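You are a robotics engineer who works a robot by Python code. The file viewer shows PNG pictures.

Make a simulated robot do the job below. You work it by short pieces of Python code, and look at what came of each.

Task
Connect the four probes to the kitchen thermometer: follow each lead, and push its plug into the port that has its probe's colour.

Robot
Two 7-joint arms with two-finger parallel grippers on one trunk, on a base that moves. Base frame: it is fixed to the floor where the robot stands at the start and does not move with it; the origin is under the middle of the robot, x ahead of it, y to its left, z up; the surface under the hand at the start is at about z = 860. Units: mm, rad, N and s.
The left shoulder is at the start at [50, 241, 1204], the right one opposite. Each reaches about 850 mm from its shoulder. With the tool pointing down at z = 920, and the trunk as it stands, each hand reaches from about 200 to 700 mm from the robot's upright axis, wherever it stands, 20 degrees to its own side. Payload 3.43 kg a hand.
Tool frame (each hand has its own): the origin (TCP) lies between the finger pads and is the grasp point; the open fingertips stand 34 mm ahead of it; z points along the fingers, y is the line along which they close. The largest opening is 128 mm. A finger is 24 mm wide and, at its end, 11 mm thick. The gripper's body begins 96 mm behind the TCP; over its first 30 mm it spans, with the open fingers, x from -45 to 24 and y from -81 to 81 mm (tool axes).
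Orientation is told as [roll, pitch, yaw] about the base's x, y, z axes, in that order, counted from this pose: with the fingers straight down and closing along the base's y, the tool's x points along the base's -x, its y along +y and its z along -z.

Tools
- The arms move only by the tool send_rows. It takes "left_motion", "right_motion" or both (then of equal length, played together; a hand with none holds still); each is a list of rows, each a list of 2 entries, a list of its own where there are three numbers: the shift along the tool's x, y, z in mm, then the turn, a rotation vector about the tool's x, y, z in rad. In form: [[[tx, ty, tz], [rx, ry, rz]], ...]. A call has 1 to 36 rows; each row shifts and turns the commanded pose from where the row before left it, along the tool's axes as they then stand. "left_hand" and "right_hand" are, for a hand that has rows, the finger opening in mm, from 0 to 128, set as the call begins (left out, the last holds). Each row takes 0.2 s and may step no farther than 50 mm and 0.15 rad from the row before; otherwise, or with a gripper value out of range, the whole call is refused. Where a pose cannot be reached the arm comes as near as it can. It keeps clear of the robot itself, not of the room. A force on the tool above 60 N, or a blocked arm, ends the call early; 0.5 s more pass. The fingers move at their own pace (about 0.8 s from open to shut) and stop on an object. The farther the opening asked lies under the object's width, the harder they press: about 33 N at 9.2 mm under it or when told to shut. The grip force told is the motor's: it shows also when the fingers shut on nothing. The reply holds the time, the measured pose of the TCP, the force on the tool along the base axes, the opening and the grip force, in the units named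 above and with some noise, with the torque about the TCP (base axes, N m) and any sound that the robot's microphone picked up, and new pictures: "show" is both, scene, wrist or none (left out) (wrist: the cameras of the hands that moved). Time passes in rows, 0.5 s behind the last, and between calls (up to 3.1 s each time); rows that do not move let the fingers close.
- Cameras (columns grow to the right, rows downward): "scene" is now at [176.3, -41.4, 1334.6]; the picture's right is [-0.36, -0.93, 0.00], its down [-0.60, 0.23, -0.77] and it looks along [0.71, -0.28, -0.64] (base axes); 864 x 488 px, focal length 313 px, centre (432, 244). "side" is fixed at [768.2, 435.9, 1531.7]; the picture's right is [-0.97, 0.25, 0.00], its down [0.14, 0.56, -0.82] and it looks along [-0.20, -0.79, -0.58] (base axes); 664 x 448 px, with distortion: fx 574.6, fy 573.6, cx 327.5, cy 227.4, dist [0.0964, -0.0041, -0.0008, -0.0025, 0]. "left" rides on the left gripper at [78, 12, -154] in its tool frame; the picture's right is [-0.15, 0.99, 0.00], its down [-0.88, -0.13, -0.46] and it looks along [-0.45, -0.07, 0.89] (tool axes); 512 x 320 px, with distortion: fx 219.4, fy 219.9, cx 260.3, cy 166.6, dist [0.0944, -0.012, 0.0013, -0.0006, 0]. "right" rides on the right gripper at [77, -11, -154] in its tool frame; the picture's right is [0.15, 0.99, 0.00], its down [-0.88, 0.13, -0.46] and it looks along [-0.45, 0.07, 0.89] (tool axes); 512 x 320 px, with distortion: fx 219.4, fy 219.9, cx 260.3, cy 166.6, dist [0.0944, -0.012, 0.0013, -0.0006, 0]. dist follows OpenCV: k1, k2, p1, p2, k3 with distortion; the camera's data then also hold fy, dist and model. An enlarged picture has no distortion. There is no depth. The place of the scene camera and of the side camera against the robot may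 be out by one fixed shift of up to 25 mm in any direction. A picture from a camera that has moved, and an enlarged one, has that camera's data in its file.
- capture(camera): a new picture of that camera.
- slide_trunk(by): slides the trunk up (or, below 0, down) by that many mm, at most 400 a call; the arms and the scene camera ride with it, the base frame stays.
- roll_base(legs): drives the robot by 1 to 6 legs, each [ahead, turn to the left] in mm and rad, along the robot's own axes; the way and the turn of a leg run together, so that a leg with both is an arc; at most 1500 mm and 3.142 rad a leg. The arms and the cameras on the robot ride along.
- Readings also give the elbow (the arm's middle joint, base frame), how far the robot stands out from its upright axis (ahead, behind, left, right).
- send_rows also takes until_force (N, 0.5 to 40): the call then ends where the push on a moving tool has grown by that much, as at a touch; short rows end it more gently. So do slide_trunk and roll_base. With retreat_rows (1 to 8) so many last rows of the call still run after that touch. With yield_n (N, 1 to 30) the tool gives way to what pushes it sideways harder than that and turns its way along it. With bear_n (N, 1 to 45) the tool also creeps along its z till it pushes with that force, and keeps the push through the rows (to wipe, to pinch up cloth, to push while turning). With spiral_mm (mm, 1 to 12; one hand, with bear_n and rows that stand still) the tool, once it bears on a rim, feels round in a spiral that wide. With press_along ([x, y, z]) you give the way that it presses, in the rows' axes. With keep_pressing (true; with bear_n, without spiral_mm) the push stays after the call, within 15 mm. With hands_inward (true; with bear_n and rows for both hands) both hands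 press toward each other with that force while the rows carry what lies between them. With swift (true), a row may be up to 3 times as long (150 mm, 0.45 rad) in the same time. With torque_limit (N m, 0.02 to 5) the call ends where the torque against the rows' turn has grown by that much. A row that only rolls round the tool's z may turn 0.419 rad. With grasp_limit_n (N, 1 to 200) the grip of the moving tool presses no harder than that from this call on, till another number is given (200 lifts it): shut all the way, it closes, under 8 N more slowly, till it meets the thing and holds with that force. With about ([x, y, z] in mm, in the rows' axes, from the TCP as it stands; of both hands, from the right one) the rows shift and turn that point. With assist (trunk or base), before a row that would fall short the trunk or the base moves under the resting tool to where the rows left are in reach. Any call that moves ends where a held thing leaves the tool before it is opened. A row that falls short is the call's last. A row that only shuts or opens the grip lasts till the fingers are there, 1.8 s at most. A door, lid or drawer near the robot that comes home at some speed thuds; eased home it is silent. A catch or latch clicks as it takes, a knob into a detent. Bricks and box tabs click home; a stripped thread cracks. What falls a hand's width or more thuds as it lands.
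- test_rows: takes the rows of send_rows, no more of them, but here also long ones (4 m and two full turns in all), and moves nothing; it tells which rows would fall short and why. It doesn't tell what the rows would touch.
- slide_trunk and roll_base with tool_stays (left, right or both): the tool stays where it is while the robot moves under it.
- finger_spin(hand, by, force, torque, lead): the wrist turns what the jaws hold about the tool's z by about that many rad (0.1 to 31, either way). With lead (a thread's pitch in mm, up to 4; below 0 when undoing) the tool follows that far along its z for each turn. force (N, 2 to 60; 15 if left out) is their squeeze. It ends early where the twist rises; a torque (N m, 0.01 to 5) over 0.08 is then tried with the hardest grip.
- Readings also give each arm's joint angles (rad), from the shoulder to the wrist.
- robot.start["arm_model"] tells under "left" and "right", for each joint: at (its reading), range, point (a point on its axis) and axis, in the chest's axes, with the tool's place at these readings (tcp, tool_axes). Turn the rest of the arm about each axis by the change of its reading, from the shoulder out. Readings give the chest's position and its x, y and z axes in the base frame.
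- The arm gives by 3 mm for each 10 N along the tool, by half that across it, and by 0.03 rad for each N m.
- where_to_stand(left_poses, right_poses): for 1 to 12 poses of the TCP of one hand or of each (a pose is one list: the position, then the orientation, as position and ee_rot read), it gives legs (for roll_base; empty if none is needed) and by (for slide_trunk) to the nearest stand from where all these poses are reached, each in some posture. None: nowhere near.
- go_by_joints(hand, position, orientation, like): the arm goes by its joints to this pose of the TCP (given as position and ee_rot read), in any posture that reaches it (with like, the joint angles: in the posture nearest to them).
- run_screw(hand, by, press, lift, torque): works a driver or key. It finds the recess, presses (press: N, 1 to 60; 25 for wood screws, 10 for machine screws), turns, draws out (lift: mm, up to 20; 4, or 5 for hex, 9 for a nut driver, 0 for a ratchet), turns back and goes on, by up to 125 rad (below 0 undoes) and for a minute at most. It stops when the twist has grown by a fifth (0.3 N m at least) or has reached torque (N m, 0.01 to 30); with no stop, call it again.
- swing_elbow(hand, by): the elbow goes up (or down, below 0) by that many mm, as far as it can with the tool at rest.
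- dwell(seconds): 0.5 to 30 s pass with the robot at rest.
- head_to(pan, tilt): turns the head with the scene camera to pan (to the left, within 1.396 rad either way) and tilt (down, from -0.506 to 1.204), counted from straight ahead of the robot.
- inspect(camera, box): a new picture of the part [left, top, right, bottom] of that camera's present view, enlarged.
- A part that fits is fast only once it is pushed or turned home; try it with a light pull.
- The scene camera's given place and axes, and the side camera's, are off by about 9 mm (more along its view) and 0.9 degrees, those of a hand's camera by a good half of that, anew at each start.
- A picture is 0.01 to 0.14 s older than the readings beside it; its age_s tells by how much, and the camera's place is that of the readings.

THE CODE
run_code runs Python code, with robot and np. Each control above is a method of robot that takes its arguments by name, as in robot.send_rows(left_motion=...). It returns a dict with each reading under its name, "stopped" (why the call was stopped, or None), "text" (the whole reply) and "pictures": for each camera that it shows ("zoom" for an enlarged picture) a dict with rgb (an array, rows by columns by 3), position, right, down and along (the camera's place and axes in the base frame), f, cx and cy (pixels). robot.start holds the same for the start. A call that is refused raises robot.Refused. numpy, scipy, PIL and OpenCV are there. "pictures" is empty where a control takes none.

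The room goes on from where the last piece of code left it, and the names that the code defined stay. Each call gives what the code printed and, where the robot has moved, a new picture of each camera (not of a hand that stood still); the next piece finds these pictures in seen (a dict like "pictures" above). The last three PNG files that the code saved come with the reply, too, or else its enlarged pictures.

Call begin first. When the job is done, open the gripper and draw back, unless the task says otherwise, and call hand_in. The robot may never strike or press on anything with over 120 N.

Request:
begin()

```text
The code runs in /workdir/runs/start0.
time: 0.0
left_position: [373.2, 10.1, 1250.7]
left_ee_rot: [0.0, 0.0, 0.0]
left_contact_force: [0.6, -0.4, -0.3]
left_wrist_torque: [0.02, 0.01, 0.04]
left_gripper_width: 127.9
left_finger_force: 0.1
left_joint angles: [2.183, 0.201, -1.424, 1.431, -0.986, 1.885, -1.772]
left_elbow: [302.9, 284.1, 1382.7]
right_position: [363.9, -354.7, 1239.6]
right_ee_rot: [0.002, -0.002, 0.001]
right_contact_force: [-1.0, -0.1, -0.6]
right_wrist_torque: [0.01, -0.01, -0.01]
right_gripper_width: 128.0
right_finger_force: 0.1
right_joint angles: [-0.159, 2.251, 0.581, 1.71, -0.836, 1.773, -2.663]
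right_elbow: [97.9, -475.8, 1403.6]
trunk travel left (down, up): [-375.0, 26.0]
robot x, y, heading: [1.7, 1.1, 0.0]
stands out: [417.0, 280.0, 345.0, 549.0]
chest position: [0.2, -0.2, 1203.7]
chest axes: [[1.0, 0.0, 0.0], [0.0, 1.0, 0.0], [0.0, 0.0, 1.0]]
head pan, tilt: [-0.372, 0.696]
at 0 s; pictures: scene, right, left, side
```

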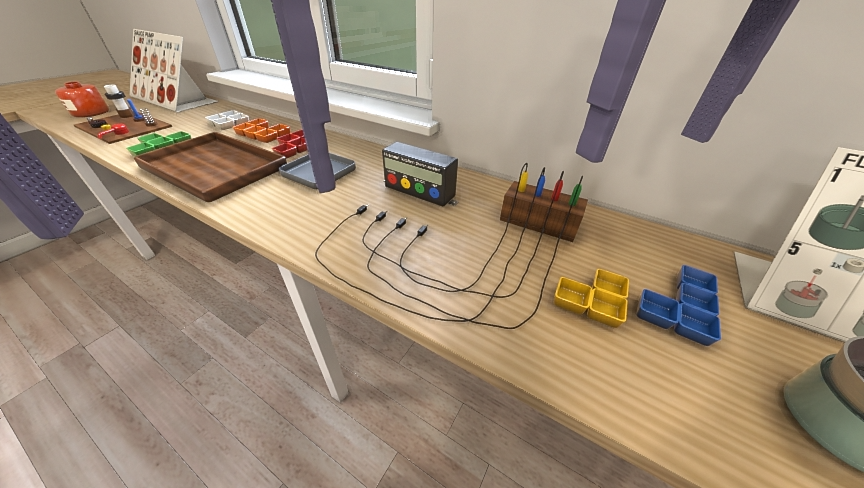

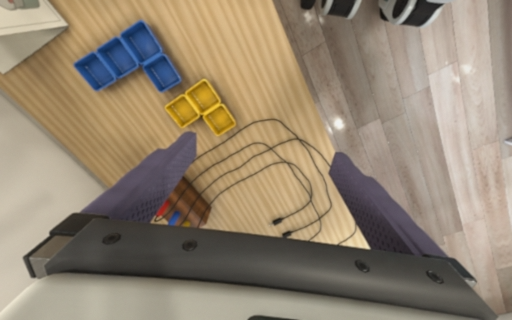

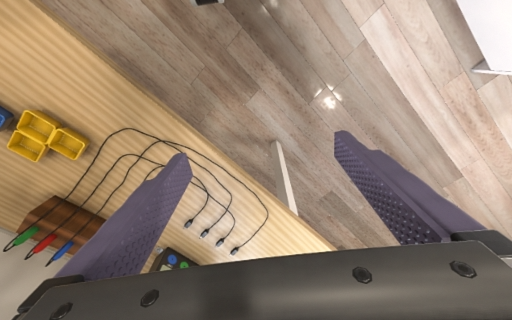

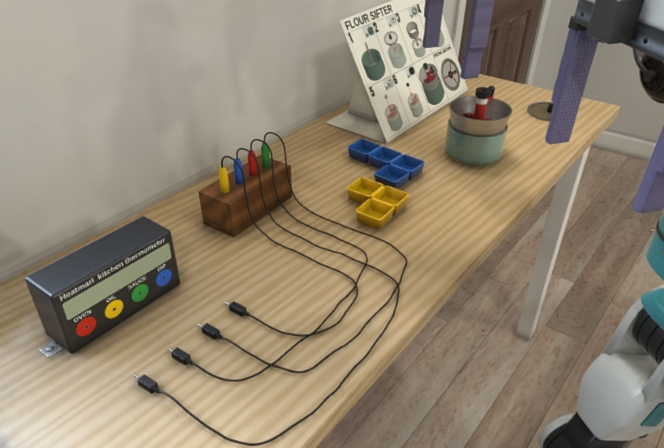

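```python
from PIL import Image
import cv2, json
def save(p,name):
    Image.fromarray(np.asarray(p['rgb']).astype('uint8')).save(name)
print(robot.start.keys())
print({k:(v if k!='rgb' else v.shape) for k,v in robot.start['pictures']['side'].items()})
print(robot.start['arm_model'])
a=robot.inspect(camera='side',box=[180,180,440,400]);save(a['pictures']['zoom'],'a.png')
b=robot.inspect(camera='scene',box=[300,140,600,340]);save(b['pictures']['zoom'],'b.png')
c=robot.inspect(camera='side',box=[10,200,270,420]);save(c['pictures']['zoom'],'c.png')
print({k:(v if k!='rgb' else v.shape) for k,v in a['pictures']['zoom'].items()})
```

```text
dict_keys(['stopped', 'text', 'time', 'left_position', 'left_ee_rot', 'left_contact_force', 'left_wrist_torque', 'left_gripper_width', 'left_finger_force', 'left_joint angles', 'left_elbow', 'right_position', 'right_ee_rot', 'right_contact_force', 'right_wrist_torque', 'right_gripper_width', 'right_finger_force', 'right_joint angles', 'right_elbow', 'trunk travel left (down, up)', 'robot x, y, heading', 'stands out', 'chest position', 'chest axes', 'head pan, tilt', 'pictures', 'arm_model'])
{'position': array([ 768.2,  435.9, 1531.7]), 'right': array([-0.9685,  0.2491,  0.    ]), 'down': array([ 0.1437,  0.5586, -0.8169]), 'along': array([-0.2035, -0.7911, -0.5768]), 'f': 574.6, 'cx': 327.5, 'cy': 227.4, 'fy': 573.6, 'dist': array([ 0.0964, -0.0041, -0.0008, -0.0025,  0.    ]), 'model': 'radial', 'age_s': 0.029, 'rgb': (448, 664, 3)}
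{'left': {'at': [2.18358, 0.20106, -1.42349, 1.43065, -0.98698, 1.88583, -1.77081], 'range': [[-1.15192, 2.96706], [-0.40143, 2.56563], [-2.56563, 2.56563], [0.03491, 2.51327], [-2.86234, 2.86234], [-2.00713, 2.00713], [-3.00197, 3.00197]], 'point': [[50.0, 176.8, 0.0], [50.0, 241.2, 0.0], [124.6, 259.7, 52.4], [300.0, 283.7, 179.4], [333.8, 200.9, 219.6], [372.2, 10.8, 282.9], [372.3, 10.8, 227.9]], 'axis': [[0.0, -1.0, 0.0], [-0.5751, 0.0, 0.8181], [-0.8016, -0.1996, -0.5635], [0.5928, -0.1439, -0.7924], [-0.1883, 0.9319, -0.3101], [0.9801, 0.1986, 0.0015], [-0.0015, 0.0, 1.0]], 'slides': [False, False, False, False, False, False, False], 'tcp': [372.6, 10.7, 46.9], 'tool_axes': [[-1.0, 0.0002, -0.0015], [0.0002, 1.0, 0.0], [0.0015, 0.0, -1.0]]}, 'right': {'at': [-0.15848, 2.25095, 0.58189, 1.71007, -0.83671, 1.77325, -2.66372], 'range': [[-1.15192, 2.96706], [-0.40143, 2.56563], [-2.56563, 2.56563], [0.03491, 2.51327], [-2.86234, 2.86234], [-2.00713, 2.00713], [-3.00197, 3.00197]], 'point': [[50.0, -176.7, 0.0], [50.0, -241.1, 0.0], [59.2, -313.5, 57.8], [98.6, -475.2, 198.3], [186.6, -446.5, 230.8], [364.1, -354.6, 271.8], [364.0, -354.5, 216.8]], 'axis': [[0.0, -1.0, 0.0], [-0.9875, 0.0, 0.1578], [0.0993, -0.7774, 0.6211], [-0.4403, 0.5254, 0.7281], [0.87, 0.4502, 0.2011], [-0.4599, 0.888, 0.0013], [-0.0005, 0.0012, -1.0]], 'slides': [False, False, False, False, False, False, False], 'tcp': [363.9, -354.3, 35.8], 'tool_axes': [[-1.0, 0.0001, 0.0005], [0.0001, 1.0, 0.0012], [-0.0005, 0.0012, -1.0]]}}
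{'position': array([ 768.2,  435.9, 1531.7]), 'right': array([-0.9685,  0.2491,  0.    ]), 'down': array([ 0.1437,  0.5586, -0.8169]), 'along': array([-0.2035, -0.7911, -0.5768]), 'f': 1172.5, 'cx': 366.6, 'cy': 96.8, 'age_s': 0.029, 'rgb': (447, 664, 3)}
at 0 s; pictures: a.png, b.png, c.png
```

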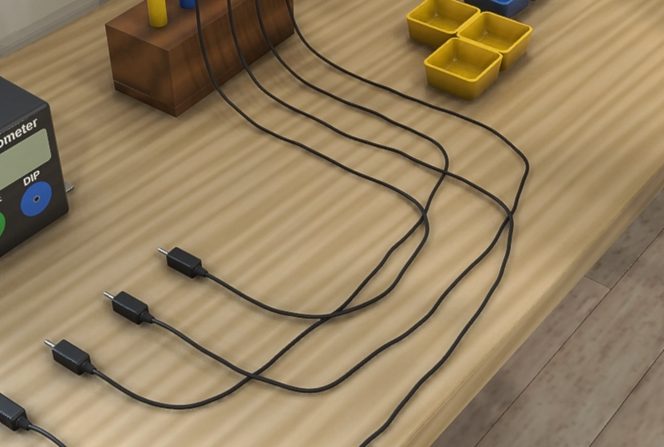

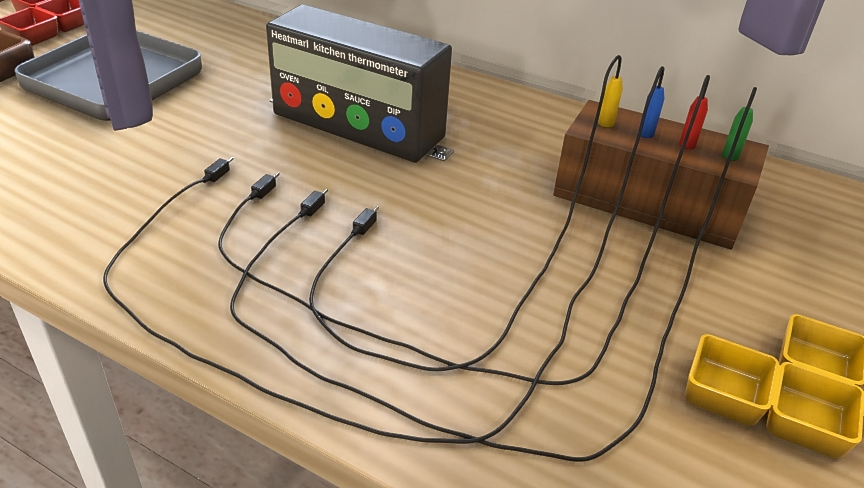

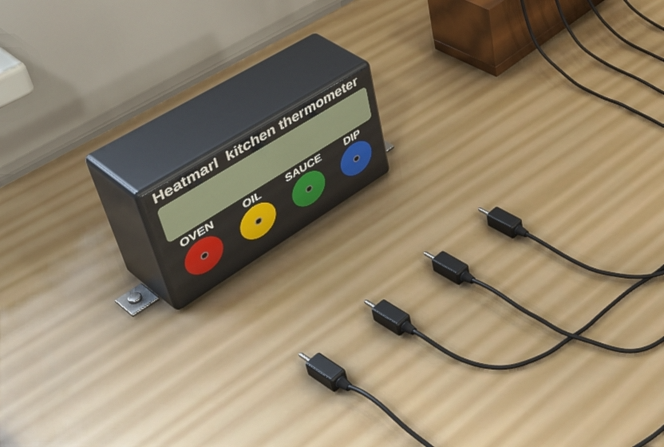

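```python
a=robot.inspect(camera='scene',box=[420,270,520,335]);save(a['pictures']['zoom'],'a.png')
b=robot.inspect(camera='scene',box=[355,225,455,295]);save(b['pictures']['zoom'],'b.png')
c=robot.inspect(camera='side',box=[310,235,430,325]);save(c['pictures']['zoom'],'c.png')
```

```text
at 0 s; pictures: a.png, b.png, c.png
```

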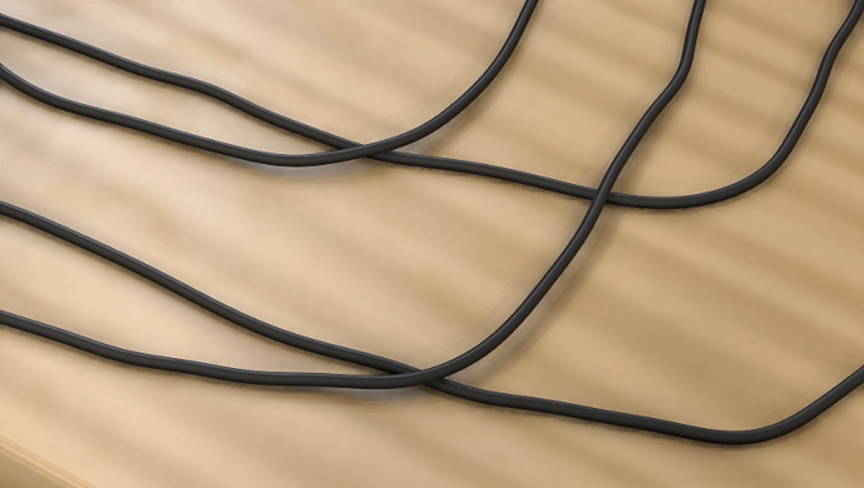

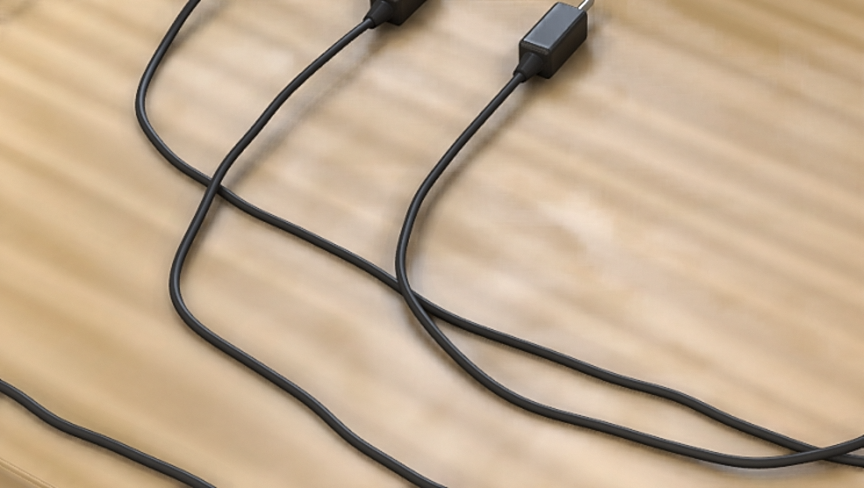

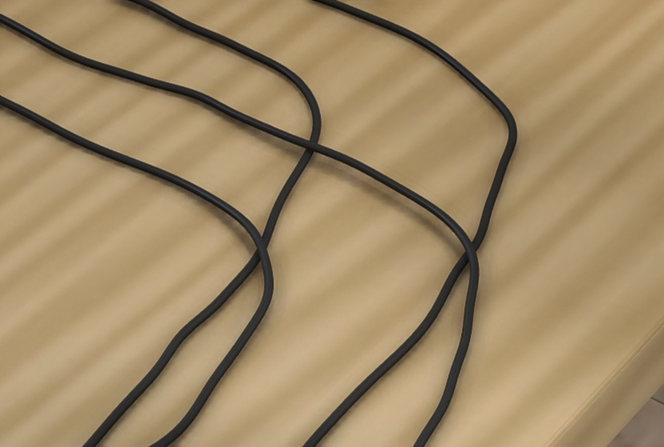

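```python
from scipy.spatial.transform import Rotation as Rot
np.set_printoptions(precision=2,suppress=True,linewidth=160)
def ray(p,u,v):
    if p.get('dist') is not None and np.any(np.array(p['dist'])!=0):
        K=np.array([[p['f'],0,p['cx']],[0,p.get('fy',p['f']),p['cy']],[0,0,1.]])
        x,y=cv2.undistortPoints(np.array([[[u,v]]],float),K,np.array(p['dist'],float))[0,0]
    else:
        x=(u-p['cx'])/p['f'];y=(v-p['cy'])/p.get('fy',p['f'])
    d=np.array(p['along'])+x*np.array(p['right'])+y*np.array(p['down'])
    return np.array(p['position'],float),d/np.linalg.norm(d)
def onz(p,u,v,z):
    o,d=ray(p,u,v);return o+d*(z-o[2])/d[2]
def tri(rs):
    A=np.zeros((3,3));b=np.zeros(3)
    for o,d in rs:
        M=np.eye(3)-np.outer(d,d);A+=M;b+=M@o
    x=np.linalg.solve(A,b)
    return x,[float(np.linalg.norm(np.cross(x-o,d))) for o,d in rs]
def proj(p,X):
    X=np.array(X,float)-np.array(p['position'])
    c=np.array([X@p['right'],X@p['down'],X@p['along']])
    K=np.array([[p['f'],0,p['cx']],[0,p.get('fy',p['f']),p['cy']],[0,0,1.]])
    d=np.array(p['dist'],float) if p.get('dist') is not None else np.zeros(5)
    return cv2.projectPoints(c[None],np.zeros(3),np.zeros(3),K,d)[0][0,0]
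B=robot.inspect(camera='scene',box=[300,140,600,340])['pictures']['zoom']
C=robot.inspect(camera='side',box=[10,200,270,420])['pictures']['zoom']
pb={'red':(290,95),'yel':(323,106),'grn':(357,117),'blu':(393,129),'P1':(217,169),'P2':(264,185),'P3':(313,202),'P4':(365,220),'t1':(233,159),'t4':(378,206)}
pc={'red':(204,256),'yel':(258,221),'grn':(309,189),'blu':(356,158),'P1':(325,370),'P2':(391,316),'P3':(451,266),'P4':(505,221),'t1':(300,354),'t4':(479,209)}
for k in pb:
    print(k,*tri([ray(B,*pb[k]),ray(C,*pc[k])]),onz(B,*pb[k],866),onz(C,*pc[k],866))
a=robot.inspect(camera='scene',box=[350,195,435,245]);save(a['pictures']['zoom'],'a.png')
b=robot.inspect(camera='side',box=[120,290,260,400]);save(b['pictures']['zoom'],'b.png')
c=robot.inspect(camera='side',box=[65,260,185,345]);save(c['pictures']['zoom'],'c.png')
```

```text
red [ 949.13 -227.76  923.01] [10.753024730455992, 10.753024730455952] [1035.96 -242.27  866.  ] [ 971.96 -306.85  866.  ]
yel [ 913.25 -255.85  922.35] [11.22934248461117, 11.229342484611166] [ 993.72 -272.78  866.  ] [ 932.22 -337.94  866.  ]
grn [ 877.06 -283.21  922.11] [11.252864347399541, 11.252864347399553] [ 952.89 -303.09  866.  ] [ 892.03 -367.99  866.  ]
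blu [ 841.26 -311.58  921.44] [11.886860310807288, 11.886860310807307] [ 910.8  -333.48  866.  ] [ 852.5 -399.6  866. ]
P1 [ 869.78 -124.93  896.35] [10.915052680564136, 10.915052680564004] [ 901.79 -121.65  866.  ] [ 879.94 -166.13  866.  ]
P2 [ 824.68 -163.68  895.43] [10.827002244084287, 10.82700224408415] [ 852.99 -162.27  866.  ] [ 831.93 -206.18  866.  ]
P3 [ 779.21 -202.02  895.25] [11.233235266030558, 11.233235266030505] [ 804.4  -202.11  866.  ] [ 783.88 -247.18  866.  ]
P4 [ 734.41 -240.67  894.38] [11.539257593908609, 11.539257593908815] [ 755.89 -241.97  866.  ] [ 736.51 -287.6   866.  ]
t1 [ 886.7  -145.25  894.  ] [11.064489844721127, 11.064489844721077] [ 915.29 -142.44  866.  ] [ 897.34 -185.61  866.  ]
t4 [ 752.6  -260.8   893.16] [11.405644486495708, 11.405644486495838] [ 773.37 -262.58  866.  ] [ 755.55 -307.34  866.  ]
at 0 s; pictures: a.png, b.png, c.png
```

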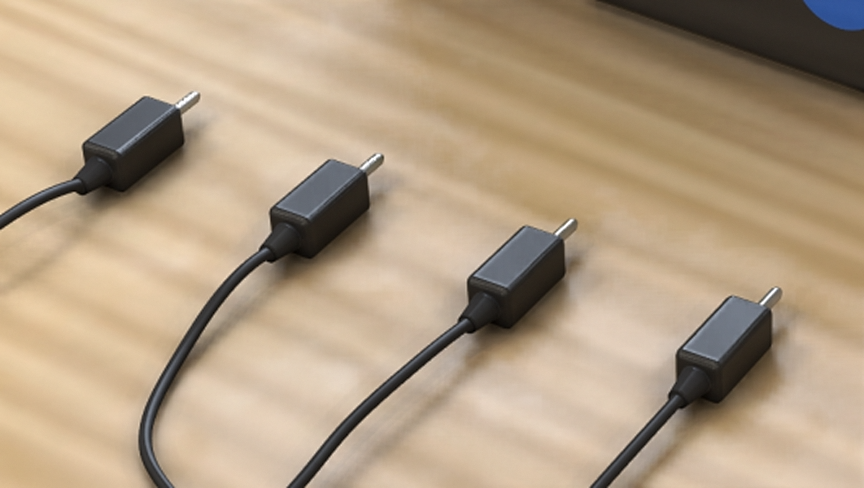

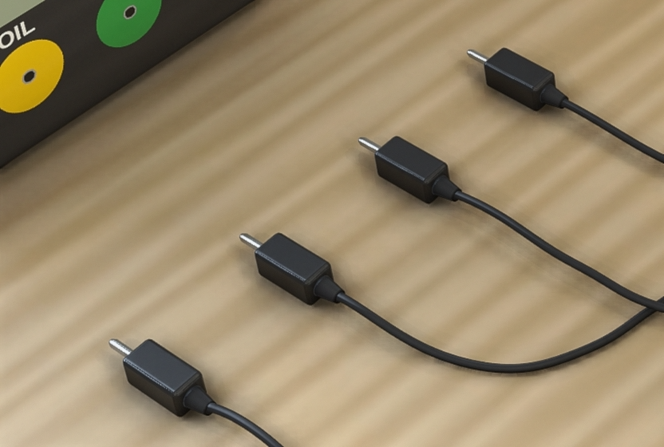

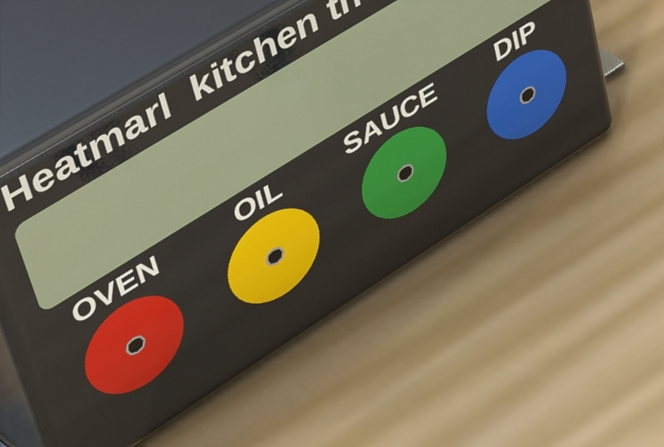

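```python
S=robot.start['pictures']['scene']
for uv in [(100,160),(280,255),(450,352),(650,465)]:
    print(uv,onz(S,*uv,875))
print('leg foot',onz(S,340,400,0),onz(S,150,258,0))
r=robot.head_to(pan=-1.1,tilt=0.95); save(r['pictures']['scene'],'a.png'); H1=r['pictures']['scene']
r=robot.head_to(pan=0.0,tilt=1.15); save(r['pictures']['scene'],'b.png'); H2=r['pictures']['scene']
r=robot.head_to(pan=0.9,tilt=0.8); save(r['pictures']['scene'],'c.png')
print(r['text'])
```

```text
(100, 160) [1502.74  640.14  875.  ]
(280, 255) [773.81  83.8  875.  ]
(450, 352) [ 423.57 -168.89  875.  ]
(650, 465) [ 191.97 -337.61  875.  ]
leg foot [858.41 103.92   0.  ] [2178.19 1085.83    0.  ]
time: 4.8
left_position: [373.2, 10.1, 1250.7]
left_ee_rot: [0.0, 0.0, 0.0]
left_contact_force: [0.1, 0.1, -0.1]
left_wrist_torque: [0.0, -0.01, 0.01]
left_gripper_width: 127.9
left_finger_force: 0.1
left_joint angles: [2.183, 0.201, -1.424, 1.431, -0.986, 1.885, -1.772]
left_elbow: [302.9, 284.1, 1382.7]
right_position: [363.9, -354.7, 1239.6]
right_ee_rot: [0.002, -0.002, 0.001]
right_contact_force: [0.1, 0.1, -0.3]
right_wrist_torque: [-0.02, -0.02, 0.0]
right_gripper_width: 128.0
right_finger_force: 0.0
right_joint angles: [-0.159, 2.251, 0.581, 1.71, -0.836, 1.773, -2.663]
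right_elbow: [97.9, -475.8, 1403.6]
trunk travel left (down, up): [-375.0, 26.0]
robot x, y, heading: [1.7, 1.1, 0.0]
stands out: [417.0, 280.0, 345.0, 549.0]
chest position: [0.2, -0.2, 1203.7]
chest axes: [[1.0, 0.0, 0.0], [0.0, 1.0, 0.0], [0.0, 0.0, 1.0]]
head pan, tilt: [0.902, 0.799]
at 5 s; pictures: scene, side, a.png, b.png, c.png
```

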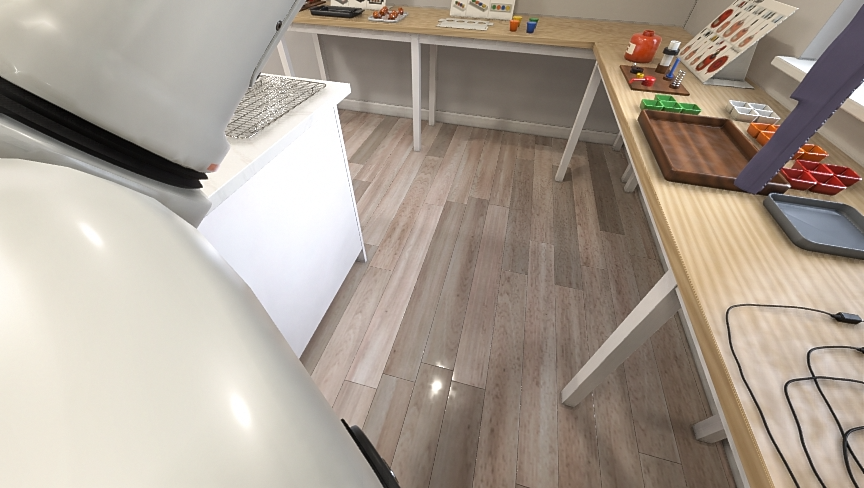

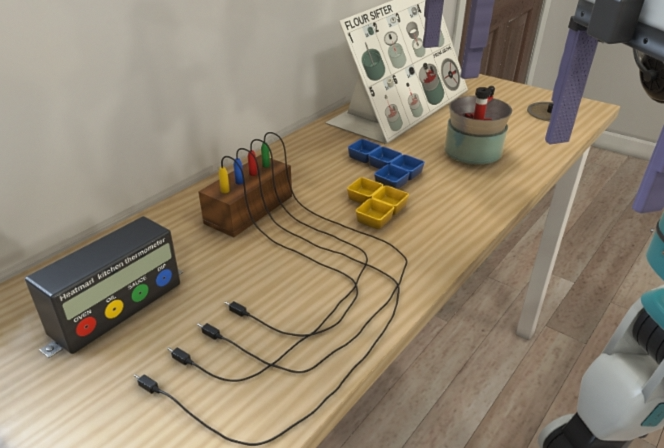

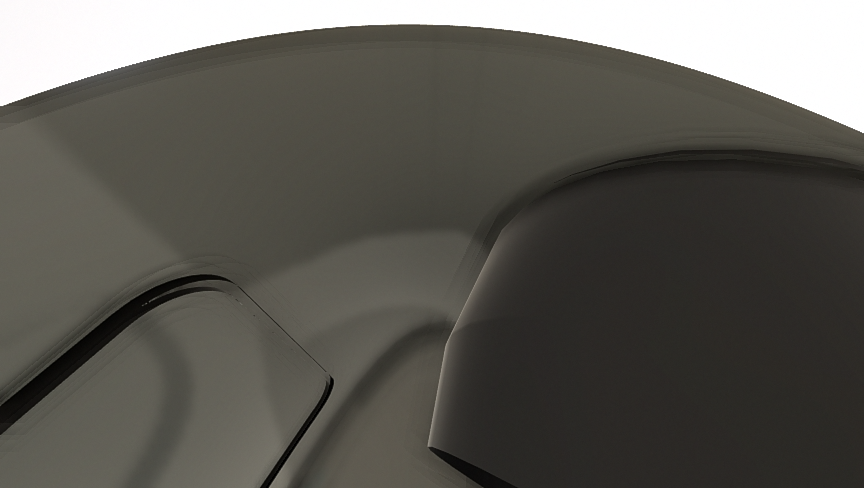

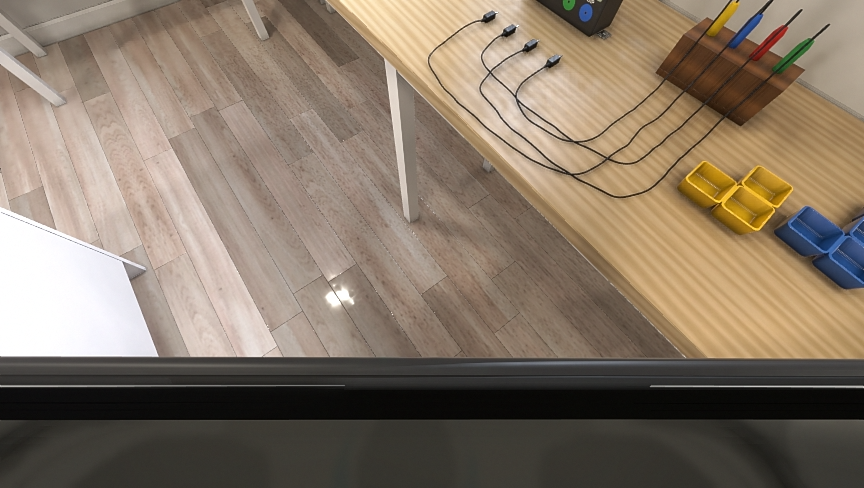

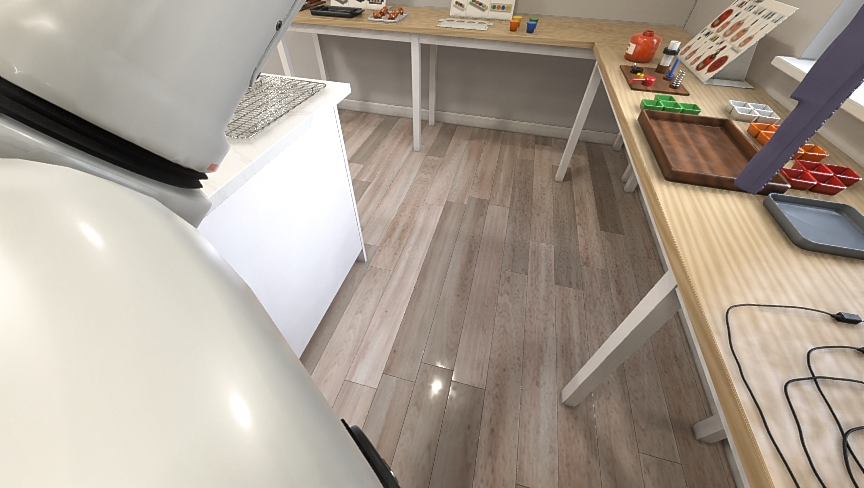

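```python
H3=r['pictures']['scene']
th=np.radians(-54)
V=np.array([np.cos(th),np.sin(th),0]);U=np.array([np.sin(th),-np.cos(th),0])
def uv(X): return np.array([X@U,X@V,X[2]])
print('island foot',uv(onz(H3,365,261,0)),uv(onz(H2,145,268,0)),uv(onz(H3,303,358,60)))
for z in (860,900):
  print('island top',uv(onz(H3,350,83,z)),uv(onz(H3,212,197,z)))
print('table leg',uv(onz(H3,570,402,0)),uv(onz(H2,411,220,0)))
print('edge',uv(onz(H3,680,255,865)),uv(onz(H3,775,480,865)),uv(onz(H2,640,290,865)))
def Rtool(rpy): return Rot.from_euler('xyz',rpy).as_matrix()@np.diag([-1.,1,-1])
def rpy_of(R): return Rot.from_matrix(R@np.diag([-1.,1,-1])).as_euler('xyz')
for tilt in (0,0.35,0.5):
  poses=[]
  for X in ([949,-228,940],[841,-311,940],[870,-125,900],[734,-240,900],[870,-125,1050],[841,-311,1050]):
    poses.append(list(X)+[0,-tilt,th])
  print(tilt,Rtool([0,-tilt,th])[:,2])
  print(robot.where_to_stand(right_poses=poses)['text'])
  print(robot.where_to_stand(left_poses=poses)['text'])
```

```text
island foot [-1171.56  -661.47     0.  ] [-1231.03  -653.29     0.  ] [-562.89 -657.78   60.  ]
island top [-1397.57  -687.31   860.  ] [-603.38 -664.85  860.  ]
island top [-1290.72  -626.93   900.  ] [-565.08 -606.41  900.  ]
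table leg [-708.56  424.99    0.  ] [-742.46  419.96    0.  ]
edge [-692.8   371.36  865.  ] [-325.11  385.51  865.  ] [-43.28 391.54 865.  ]
0 [ 0.  0. -1.]
legs: [[0.0, 0.321], [474.3, 0.0], [0.0, -0.321]]
by: 0.0
legs: [[0.0, -0.244], [309.2, 0.0], [0.0, -0.803]]
by: 0.0
0.35 [ 0.2  -0.28 -0.94]
legs: [[0.0, 0.197], [382.4, 0.0], [0.0, -0.197]]
by: 0.0
legs: [[0.0, -0.321], [237.2, 0.0], [0.0, -0.726]]
by: 0.0
0.5 [ 0.28 -0.39 -0.88]
legs: [[0.0, 0.197], [382.4, 0.0], [0.0, -0.197]]
by: 0.0
legs: [[375.0, 0.0], [0.0, -0.524]]
by: 0.0
at 5 s; pictures: scene, side
```

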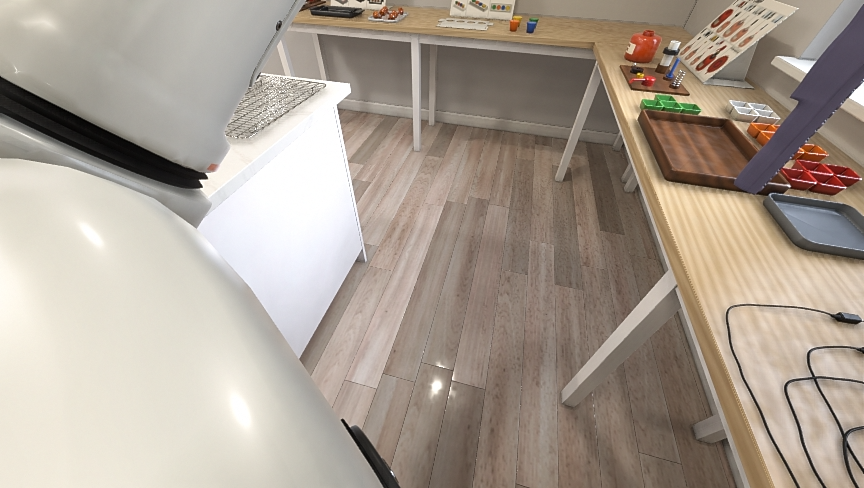

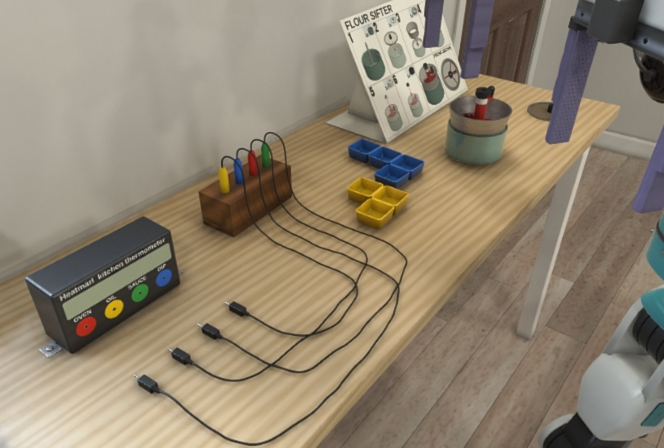

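```python
robot.head_to(pan=0.0,tilt=0.8)
r=robot.roll_base(legs=[[0,0.52],[372,0],[0,th-0.52]])
print(r['text'])
```

```text
time: 13.8
left_position: [548.1, -110.4, 1250.9]
left_ee_rot: [-0.001, -0.001, -0.942]
left_contact_force: [-0.1, -0.2, 1.1]
left_wrist_torque: [0.01, -0.01, -0.02]
left_gripper_width: 127.9
left_finger_force: 0.0
left_joint angles: [2.183, 0.199, -1.422, 1.429, -0.988, 1.887, -1.77]
left_elbow: [726.2, 107.5, 1385.7]
right_position: [249.4, -318.6, 1239.0]
right_ee_rot: [0.002, 0.001, -0.942]
right_contact_force: [-0.2, -0.4, 0.3]
right_wrist_torque: [-0.03, 0.04, 0.01]
right_gripper_width: 128.0
right_finger_force: 0.0
right_joint angles: [-0.159, 2.25, 0.583, 1.71, -0.838, 1.772, -2.663]
right_elbow: [-5.8, -172.1, 1401.7]
trunk travel left (down, up): [-375.0, 26.0]
robot x, y, heading: [320.9, 188.1, -0.94]
stands out: [417.0, 280.0, 345.0, 549.0]
chest position: [320.3, 185.8, 1203.3]
chest axes: [[0.5896, -0.8077, -0.0001], [0.8077, 0.5896, -0.0001], [0.0001, 0.0, 1.0]]
head pan, tilt: [0.0, 0.799]
at 14 s; pictures: scene, right, left, side
```

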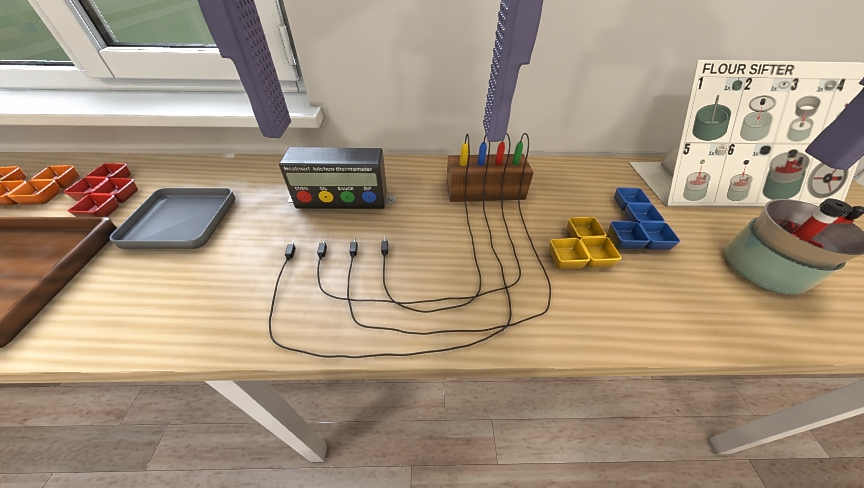

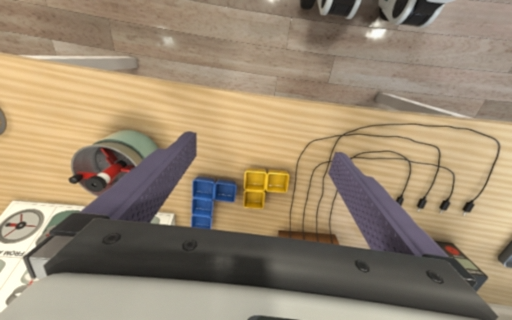

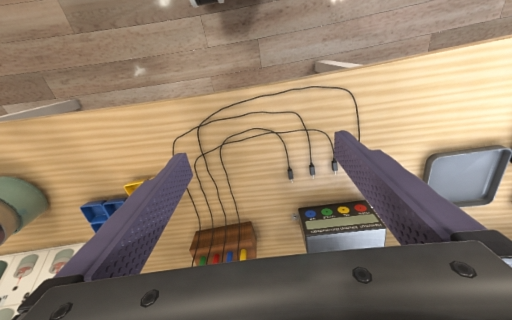

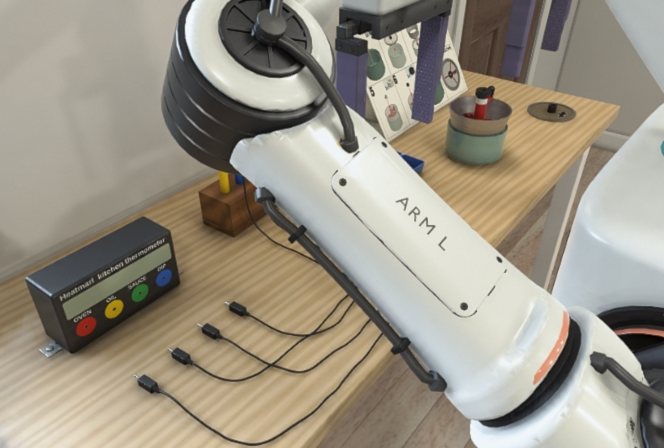

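```python
last=r
def W(u,v,z): return u*U+v*V+np.array([0,0,z])
def pose(r=None):
    r=r or last
    return np.array(r['left_position'],float),Rtool(r['left_ee_rot'])
def rows_to(p0,R0,p1,R1,step=30,astep=0.1,nmin=1):
    rv=Rot.from_matrix(R0.T@R1).as_rotvec()
    n=int(max(nmin,np.ceil(np.linalg.norm(p1-p0)/step),np.ceil(np.linalg.norm(rv)/astep)))
    rows=[];R=R0.copy();d=(p1-p0)/n
    for i in range(n):
        rows.append([(R.T@d).tolist(),(rv/n).tolist()])
        R=R@Rot.from_rotvec(rv/n).as_matrix()
    return rows
Z=[[0,0,0],[0,0,0]]
def brief(r):
    p,R=pose(r)
    f=np.array(r['left_contact_force'])
    print('t',r['time'],'uvz',uv(p),'rpy',np.round(r['left_ee_rot'],3).tolist(),'F uvz',uv(f),'T',uv(np.array(r['left_wrist_torque'])),'w',r['left_gripper_width'],'g',r['left_finger_force'],'stop',r['stopped'])
def send(rows,**k):
    global last
    last=robot.send_rows(left_motion=rows,**k); brief(last); return last
def goto(p1,R1,step=30,astep=0.1,hold=0,**k):
    p0,R0=pose()
    return send(rows_to(p0,R0,np.array(p1,float),R1,step,astep)+[Z]*hold,**k)
def RT(tilt,yaw=None,roll=0): return Rtool([roll,-tilt,th if yaw is None else yaw])
p0,R0=pose()
rows=rows_to(p0,R0,W(-570,600,1030),RT(0.4))
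print(robot.test_rows(left_motion=rows)['text'])
p1=W(-570,600,1030)
print(robot.test_rows(left_motion=rows+rows_to(p1,RT(0.4),W(-630,600,895),RT(0.4),step=500)+rows_to(W(-630,600,895),RT(0.4),W(-630,720,925),RT(0.4),step=500)+rows_to(W(-630,720,925),RT(0.4),W(-490,720,925),RT(0.4),step=500))['text'])
```

```text
every row is in reach
every row is in reach
at 14 s; pictures: scene, side
```

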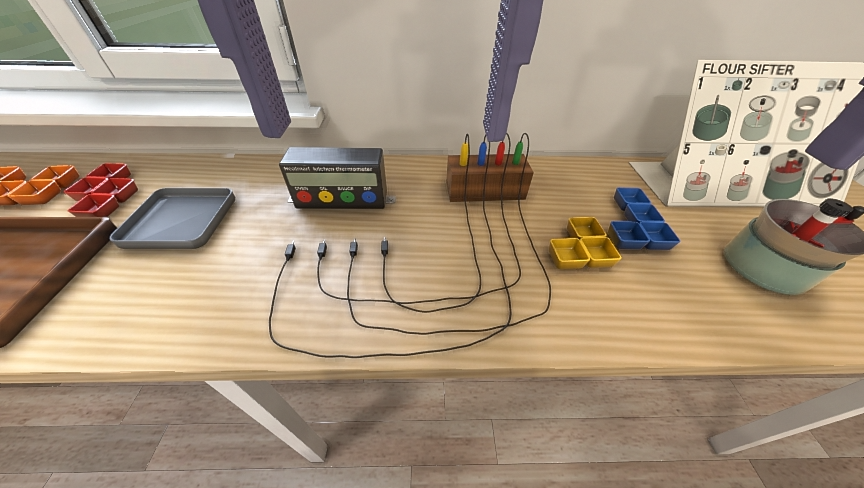

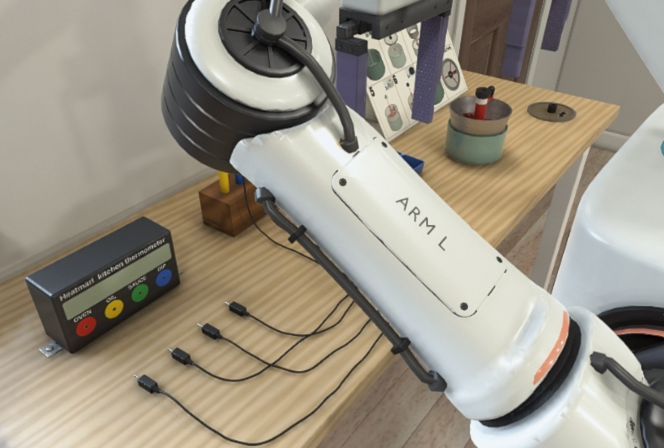

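```python
r=goto(W(-570,600,1010),RT(0.4),hold=2)
print(r['text'])
```

```text
t 17.0 uvz [-573.22  597.93 1009.6 ] rpy [-0.001, -0.396, -0.943] F uvz [ 0.1  0.3 -0.2] T [-0.03 -0.    0.  ] w 127.9 g 0.1 stop None
time: 17.0
left_position: [815.2, -146.8, 1009.6]
left_ee_rot: [-0.001, -0.396, -0.943]
left_contact_force: [0.1, -0.3, -0.2]
left_mean force: [-0.15, -0.38, -0.09]
left_wrist_torque: [0.02, 0.02, 0.0]
left_gripper_width: 127.9
left_finger_force: 0.1
left_joint angles: [1.789, 0.752, -1.784, 1.747, -1.765, 1.265, -2.105]
left_elbow: [842.2, 218.7, 1251.2]
right_position: [249.5, -318.6, 1239.0]
right_ee_rot: [0.002, 0.001, -0.942]
right_contact_force: [0.1, 0.3, 0.0]
right_mean force: [0.03, -0.29, 0.24]
right_wrist_torque: [0.01, 0.01, 0.03]
right_gripper_width: 128.0
right_finger_force: 0.0
right_joint angles: [-0.159, 2.251, 0.583, 1.709, -0.836, 1.773, -2.663]
right_elbow: [-5.8, -172.1, 1401.7]
left joints allow a turn about the tool's z of: [0.873, -5.236]
trunk travel left (down, up): [-375.0, 26.0]
robot x, y, heading: [320.9, 188.1, -0.939]
stands out: [585.0, 280.0, 506.0, 549.0]
chest position: [320.3, 185.8, 1202.9]
chest axes: [[0.5899, -0.8074, 0.0], [0.8074, 0.5899, -0.0001], [0.0001, 0.0, 1.0]]
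head pan, tilt: [0.0, 0.799]
at 17 s; pictures: scene, left, side
```

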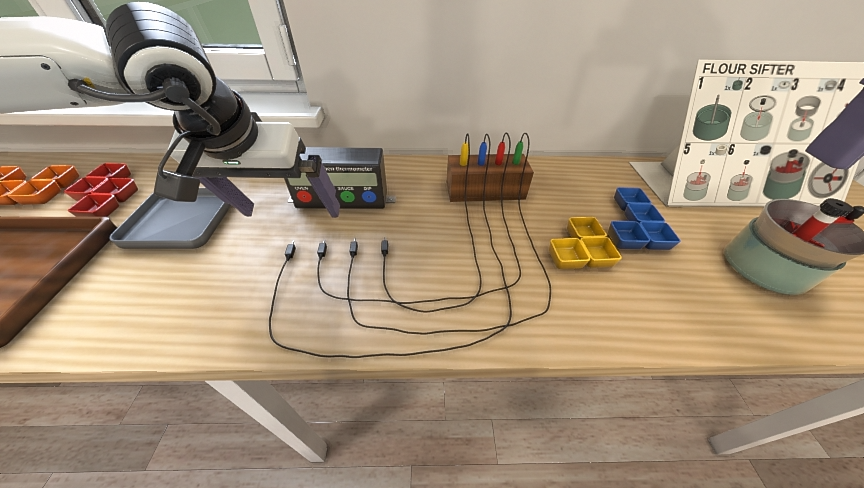

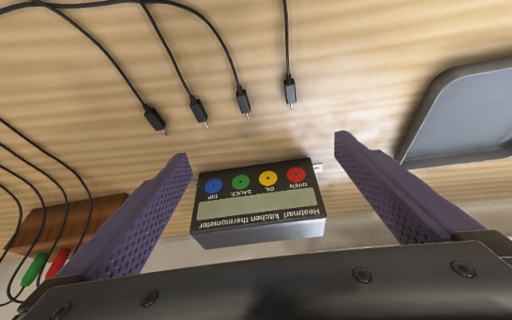

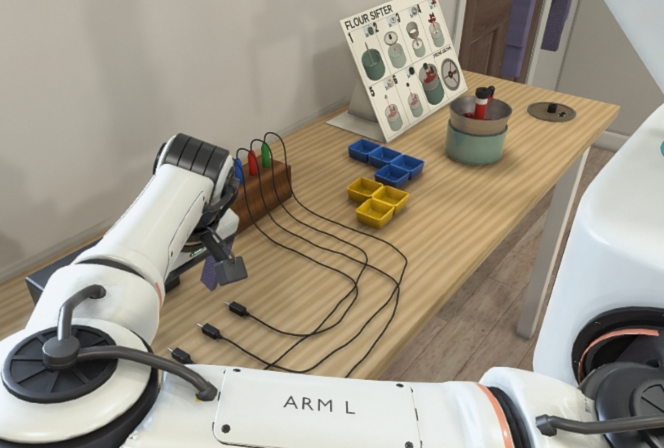

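```python
views=[]
def zoom(cam,X,half,pic=None):
    pic=pic or robot.capture(camera=cam)['pictures'][cam]
    c=proj(pic,X);h,w=pic['rgb'].shape[:2]
    hx=half;hy=half*h/w
    cx=min(max(c[0],hx),w-hx);cy=min(max(c[1],hy),h-hy)
    rr=robot.inspect(camera=cam,box=[int(round(cx-hx)),int(round(cy-hy)),int(round(cx+hx)),int(round(cy+hy))])
    z=rr['pictures']['zoom']; z['tp'],z['tR']=pose()
    return z
def collect():
    pic=robot.capture(camera='left')['pictures']['left']
    pic['tp'],pic['tR']=pose()
    a=zoom('left',W(-567,735,890),85,pic)
    b=zoom('left',W(-545,620,868),115,pic)
    views.append((pic,a,b))
collect()
save(views[0][1],'a.png');save(views[0][2],'b.png')
print({k:v for k,v in views[0][1].items() if k!='rgb'})
print({k:v for k,v in views[0][0].items() if k!='rgb'})
print(robot.capture(camera='left').keys())
```

```text
{'position': array([ 748.1,  -35.6, 1122.2]), 'right': array([0.88, 0.47, 0.05]), 'down': array([ 0.27, -0.59,  0.76]), 'along': array([ 0.39, -0.65, -0.65]), 'f': 667.2, 'cx': 244.9, 'cy': 167.8, 'age_s': 0.046, 'tp': array([ 815.2, -146.8, 1009.6]), 'tR': array([[-0.54,  0.81,  0.23],
       [ 0.75,  0.59, -0.31],
       [-0.39, -0.  , -0.92]])}
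{'position': array([ 748.1,  -35.6, 1122.2]), 'right': array([0.88, 0.47, 0.05]), 'down': array([ 0.27, -0.59,  0.76]), 'along': array([ 0.39, -0.65, -0.65]), 'f': 219.4, 'cx': 260.3, 'cy': 166.6, 'fy': 219.9, 'dist': array([ 0.09, -0.01,  0.  , -0.  ,  0.  ]), 'model': 'radial', 'age_s': 0.046, 'tp': array([ 815.2, -146.8, 1009.6]), 'tR': array([[-0.54,  0.81,  0.23],
       [ 0.75,  0.59, -0.31],
       [-0.39, -0.  , -0.92]])}
dict_keys(['stopped', 'text', 'taken', 'pictures'])
at 17 s; pictures: a.png, b.png
```

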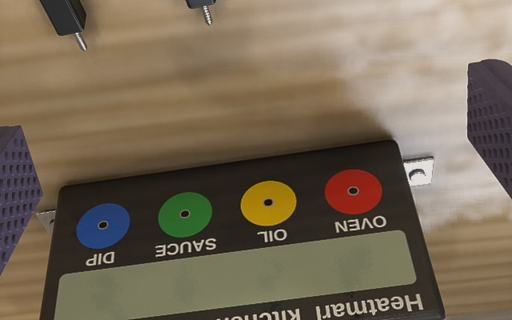

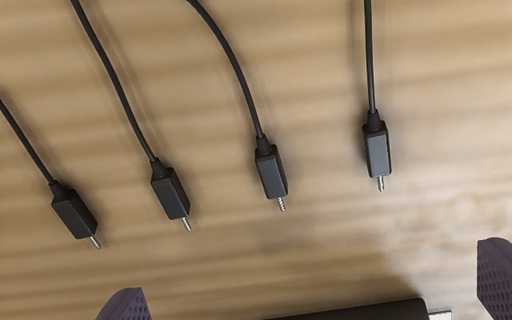

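```python
plan=[(W(-640,610,990),RT(0.3,th-0.35)),
      (W(-500,610,990),RT(0.3,th+0.35)),
      (W(-560,650,960),RT(0.45,th)),
      (W(-570,600,960),RT(0.65,th)),
      (W(-570,660,1010),RT(0.15,th)),
      (W(-560,640,1010),RT(0.2,th+0.6)),
      (W(-580,640,1010),RT(0.2,th-0.6)),
      (W(-560,620,980),RT(0.4,th))]
for p1,R1 in plan:
    p0,R0=pose()
    t=robot.test_rows(left_motion=rows_to(p0,R0,p1,R1))['text']
    if 'every row' not in t: print('skip',t); continue
    r=goto(p1,R1,hold=3); print(r['robot x, y, heading'],r['left_elbow'])
    collect()
def sheet(ims,name,cols=3):
    ims=[np.asarray(i['rgb'] if isinstance(i,dict) else i) for i in ims]
    h=max(i.shape[0] for i in ims);w=max(i.shape[1] for i in ims)
    n=int(np.ceil(len(ims)/cols));S=np.zeros((n*h,cols*w,3),'uint8')
    for k,i in enumerate(ims): S[k//cols*h:k//cols*h+i.shape[0],k%cols*w:k%cols*w+i.shape[1]]=i
    Image.fromarray(S).save(name)
sheet([v[1] for v in views],'a.png');sheet([v[2] for v in views],'b.png')
```

```text
t 18.5 uvz [-640.13  609.95  989.6 ] rpy [-0.002, -0.305, -1.292] F uvz [1.   0.02 0.2 ] T [0.   0.02 0.  ] w 127.9 g 0.0 stop None
[320.9, 188.1, -0.939] [852.9, 251.2, 1230.1]
t 20.8 uvz [-496.16  611.28  989.9 ] rpy [0.012, -0.302, -0.593] F uvz [ 0.22 -0.04  0.5 ] T [-0.01 -0.01 -0.01] w 127.9 g 0.2 stop None
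[320.9, 188.1, -0.939] [798.7, 114.6, 1255.8]
t 22.3 uvz [-561.61  649.81  961.1 ] rpy [-0.011, -0.454, -0.94] F uvz [-0.32  0.24  0.1 ] T [ 0.02 -0.01 -0.01] w 127.9 g 0.1 stop None
[320.9, 188.1, -0.939] [832.9, 179.0, 1231.0]
t 23.4 uvz [-570.9  601.8  960.3] rpy [0.006, -0.647, -0.946] F uvz [-0.42 -0.07  0.2 ] T [-0.    0.01  0.03] w 127.9 g 0.1 stop None
[320.9, 188.1, -0.939] [849.5, 227.2, 1229.1]
t 25.1 uvz [-570.54  659.63 1008.3 ] rpy [0.0, -0.148, -0.939] F uvz [-0.29  0.46  0.  ] T [0.01 0.   0.03] w 127.9 g 0.1 stop None
[320.9, 188.1, -0.939] [807.3, 129.4, 1248.6]
t 27.0 uvz [-558.38  638.94 1011.1 ] rpy [-0.002, -0.206, -0.344] F uvz [-0.33  0.74  0.5 ] T [ 0.   -0.01 -0.05] w 127.9 g 0.0 stop None
[320.9, 188.1, -0.939] [800.9, 126.8, 1266.5]
skip left hand would fall short: row 12 (row 12: joint 7 at its end (1 is at the shoulder); short by 1.0 mm and 0.07 rad; another posture of the arm reaches the last pose; with assist the robot looks for a place from which the rows are in reach)
t 29.1 uvz [-561.01  619.33  979.7 ] rpy [0.003, -0.398, -0.941] F uvz [ 0.36 -0.01  0.2 ] T [-0.    0.03  0.02] w 127.9 g 0.0 stop None
[320.9, 188.1, -0.939] [835.6, 185.7, 1255.1]
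at 29 s; pictures: scene, left, side, a.png, b.png
```

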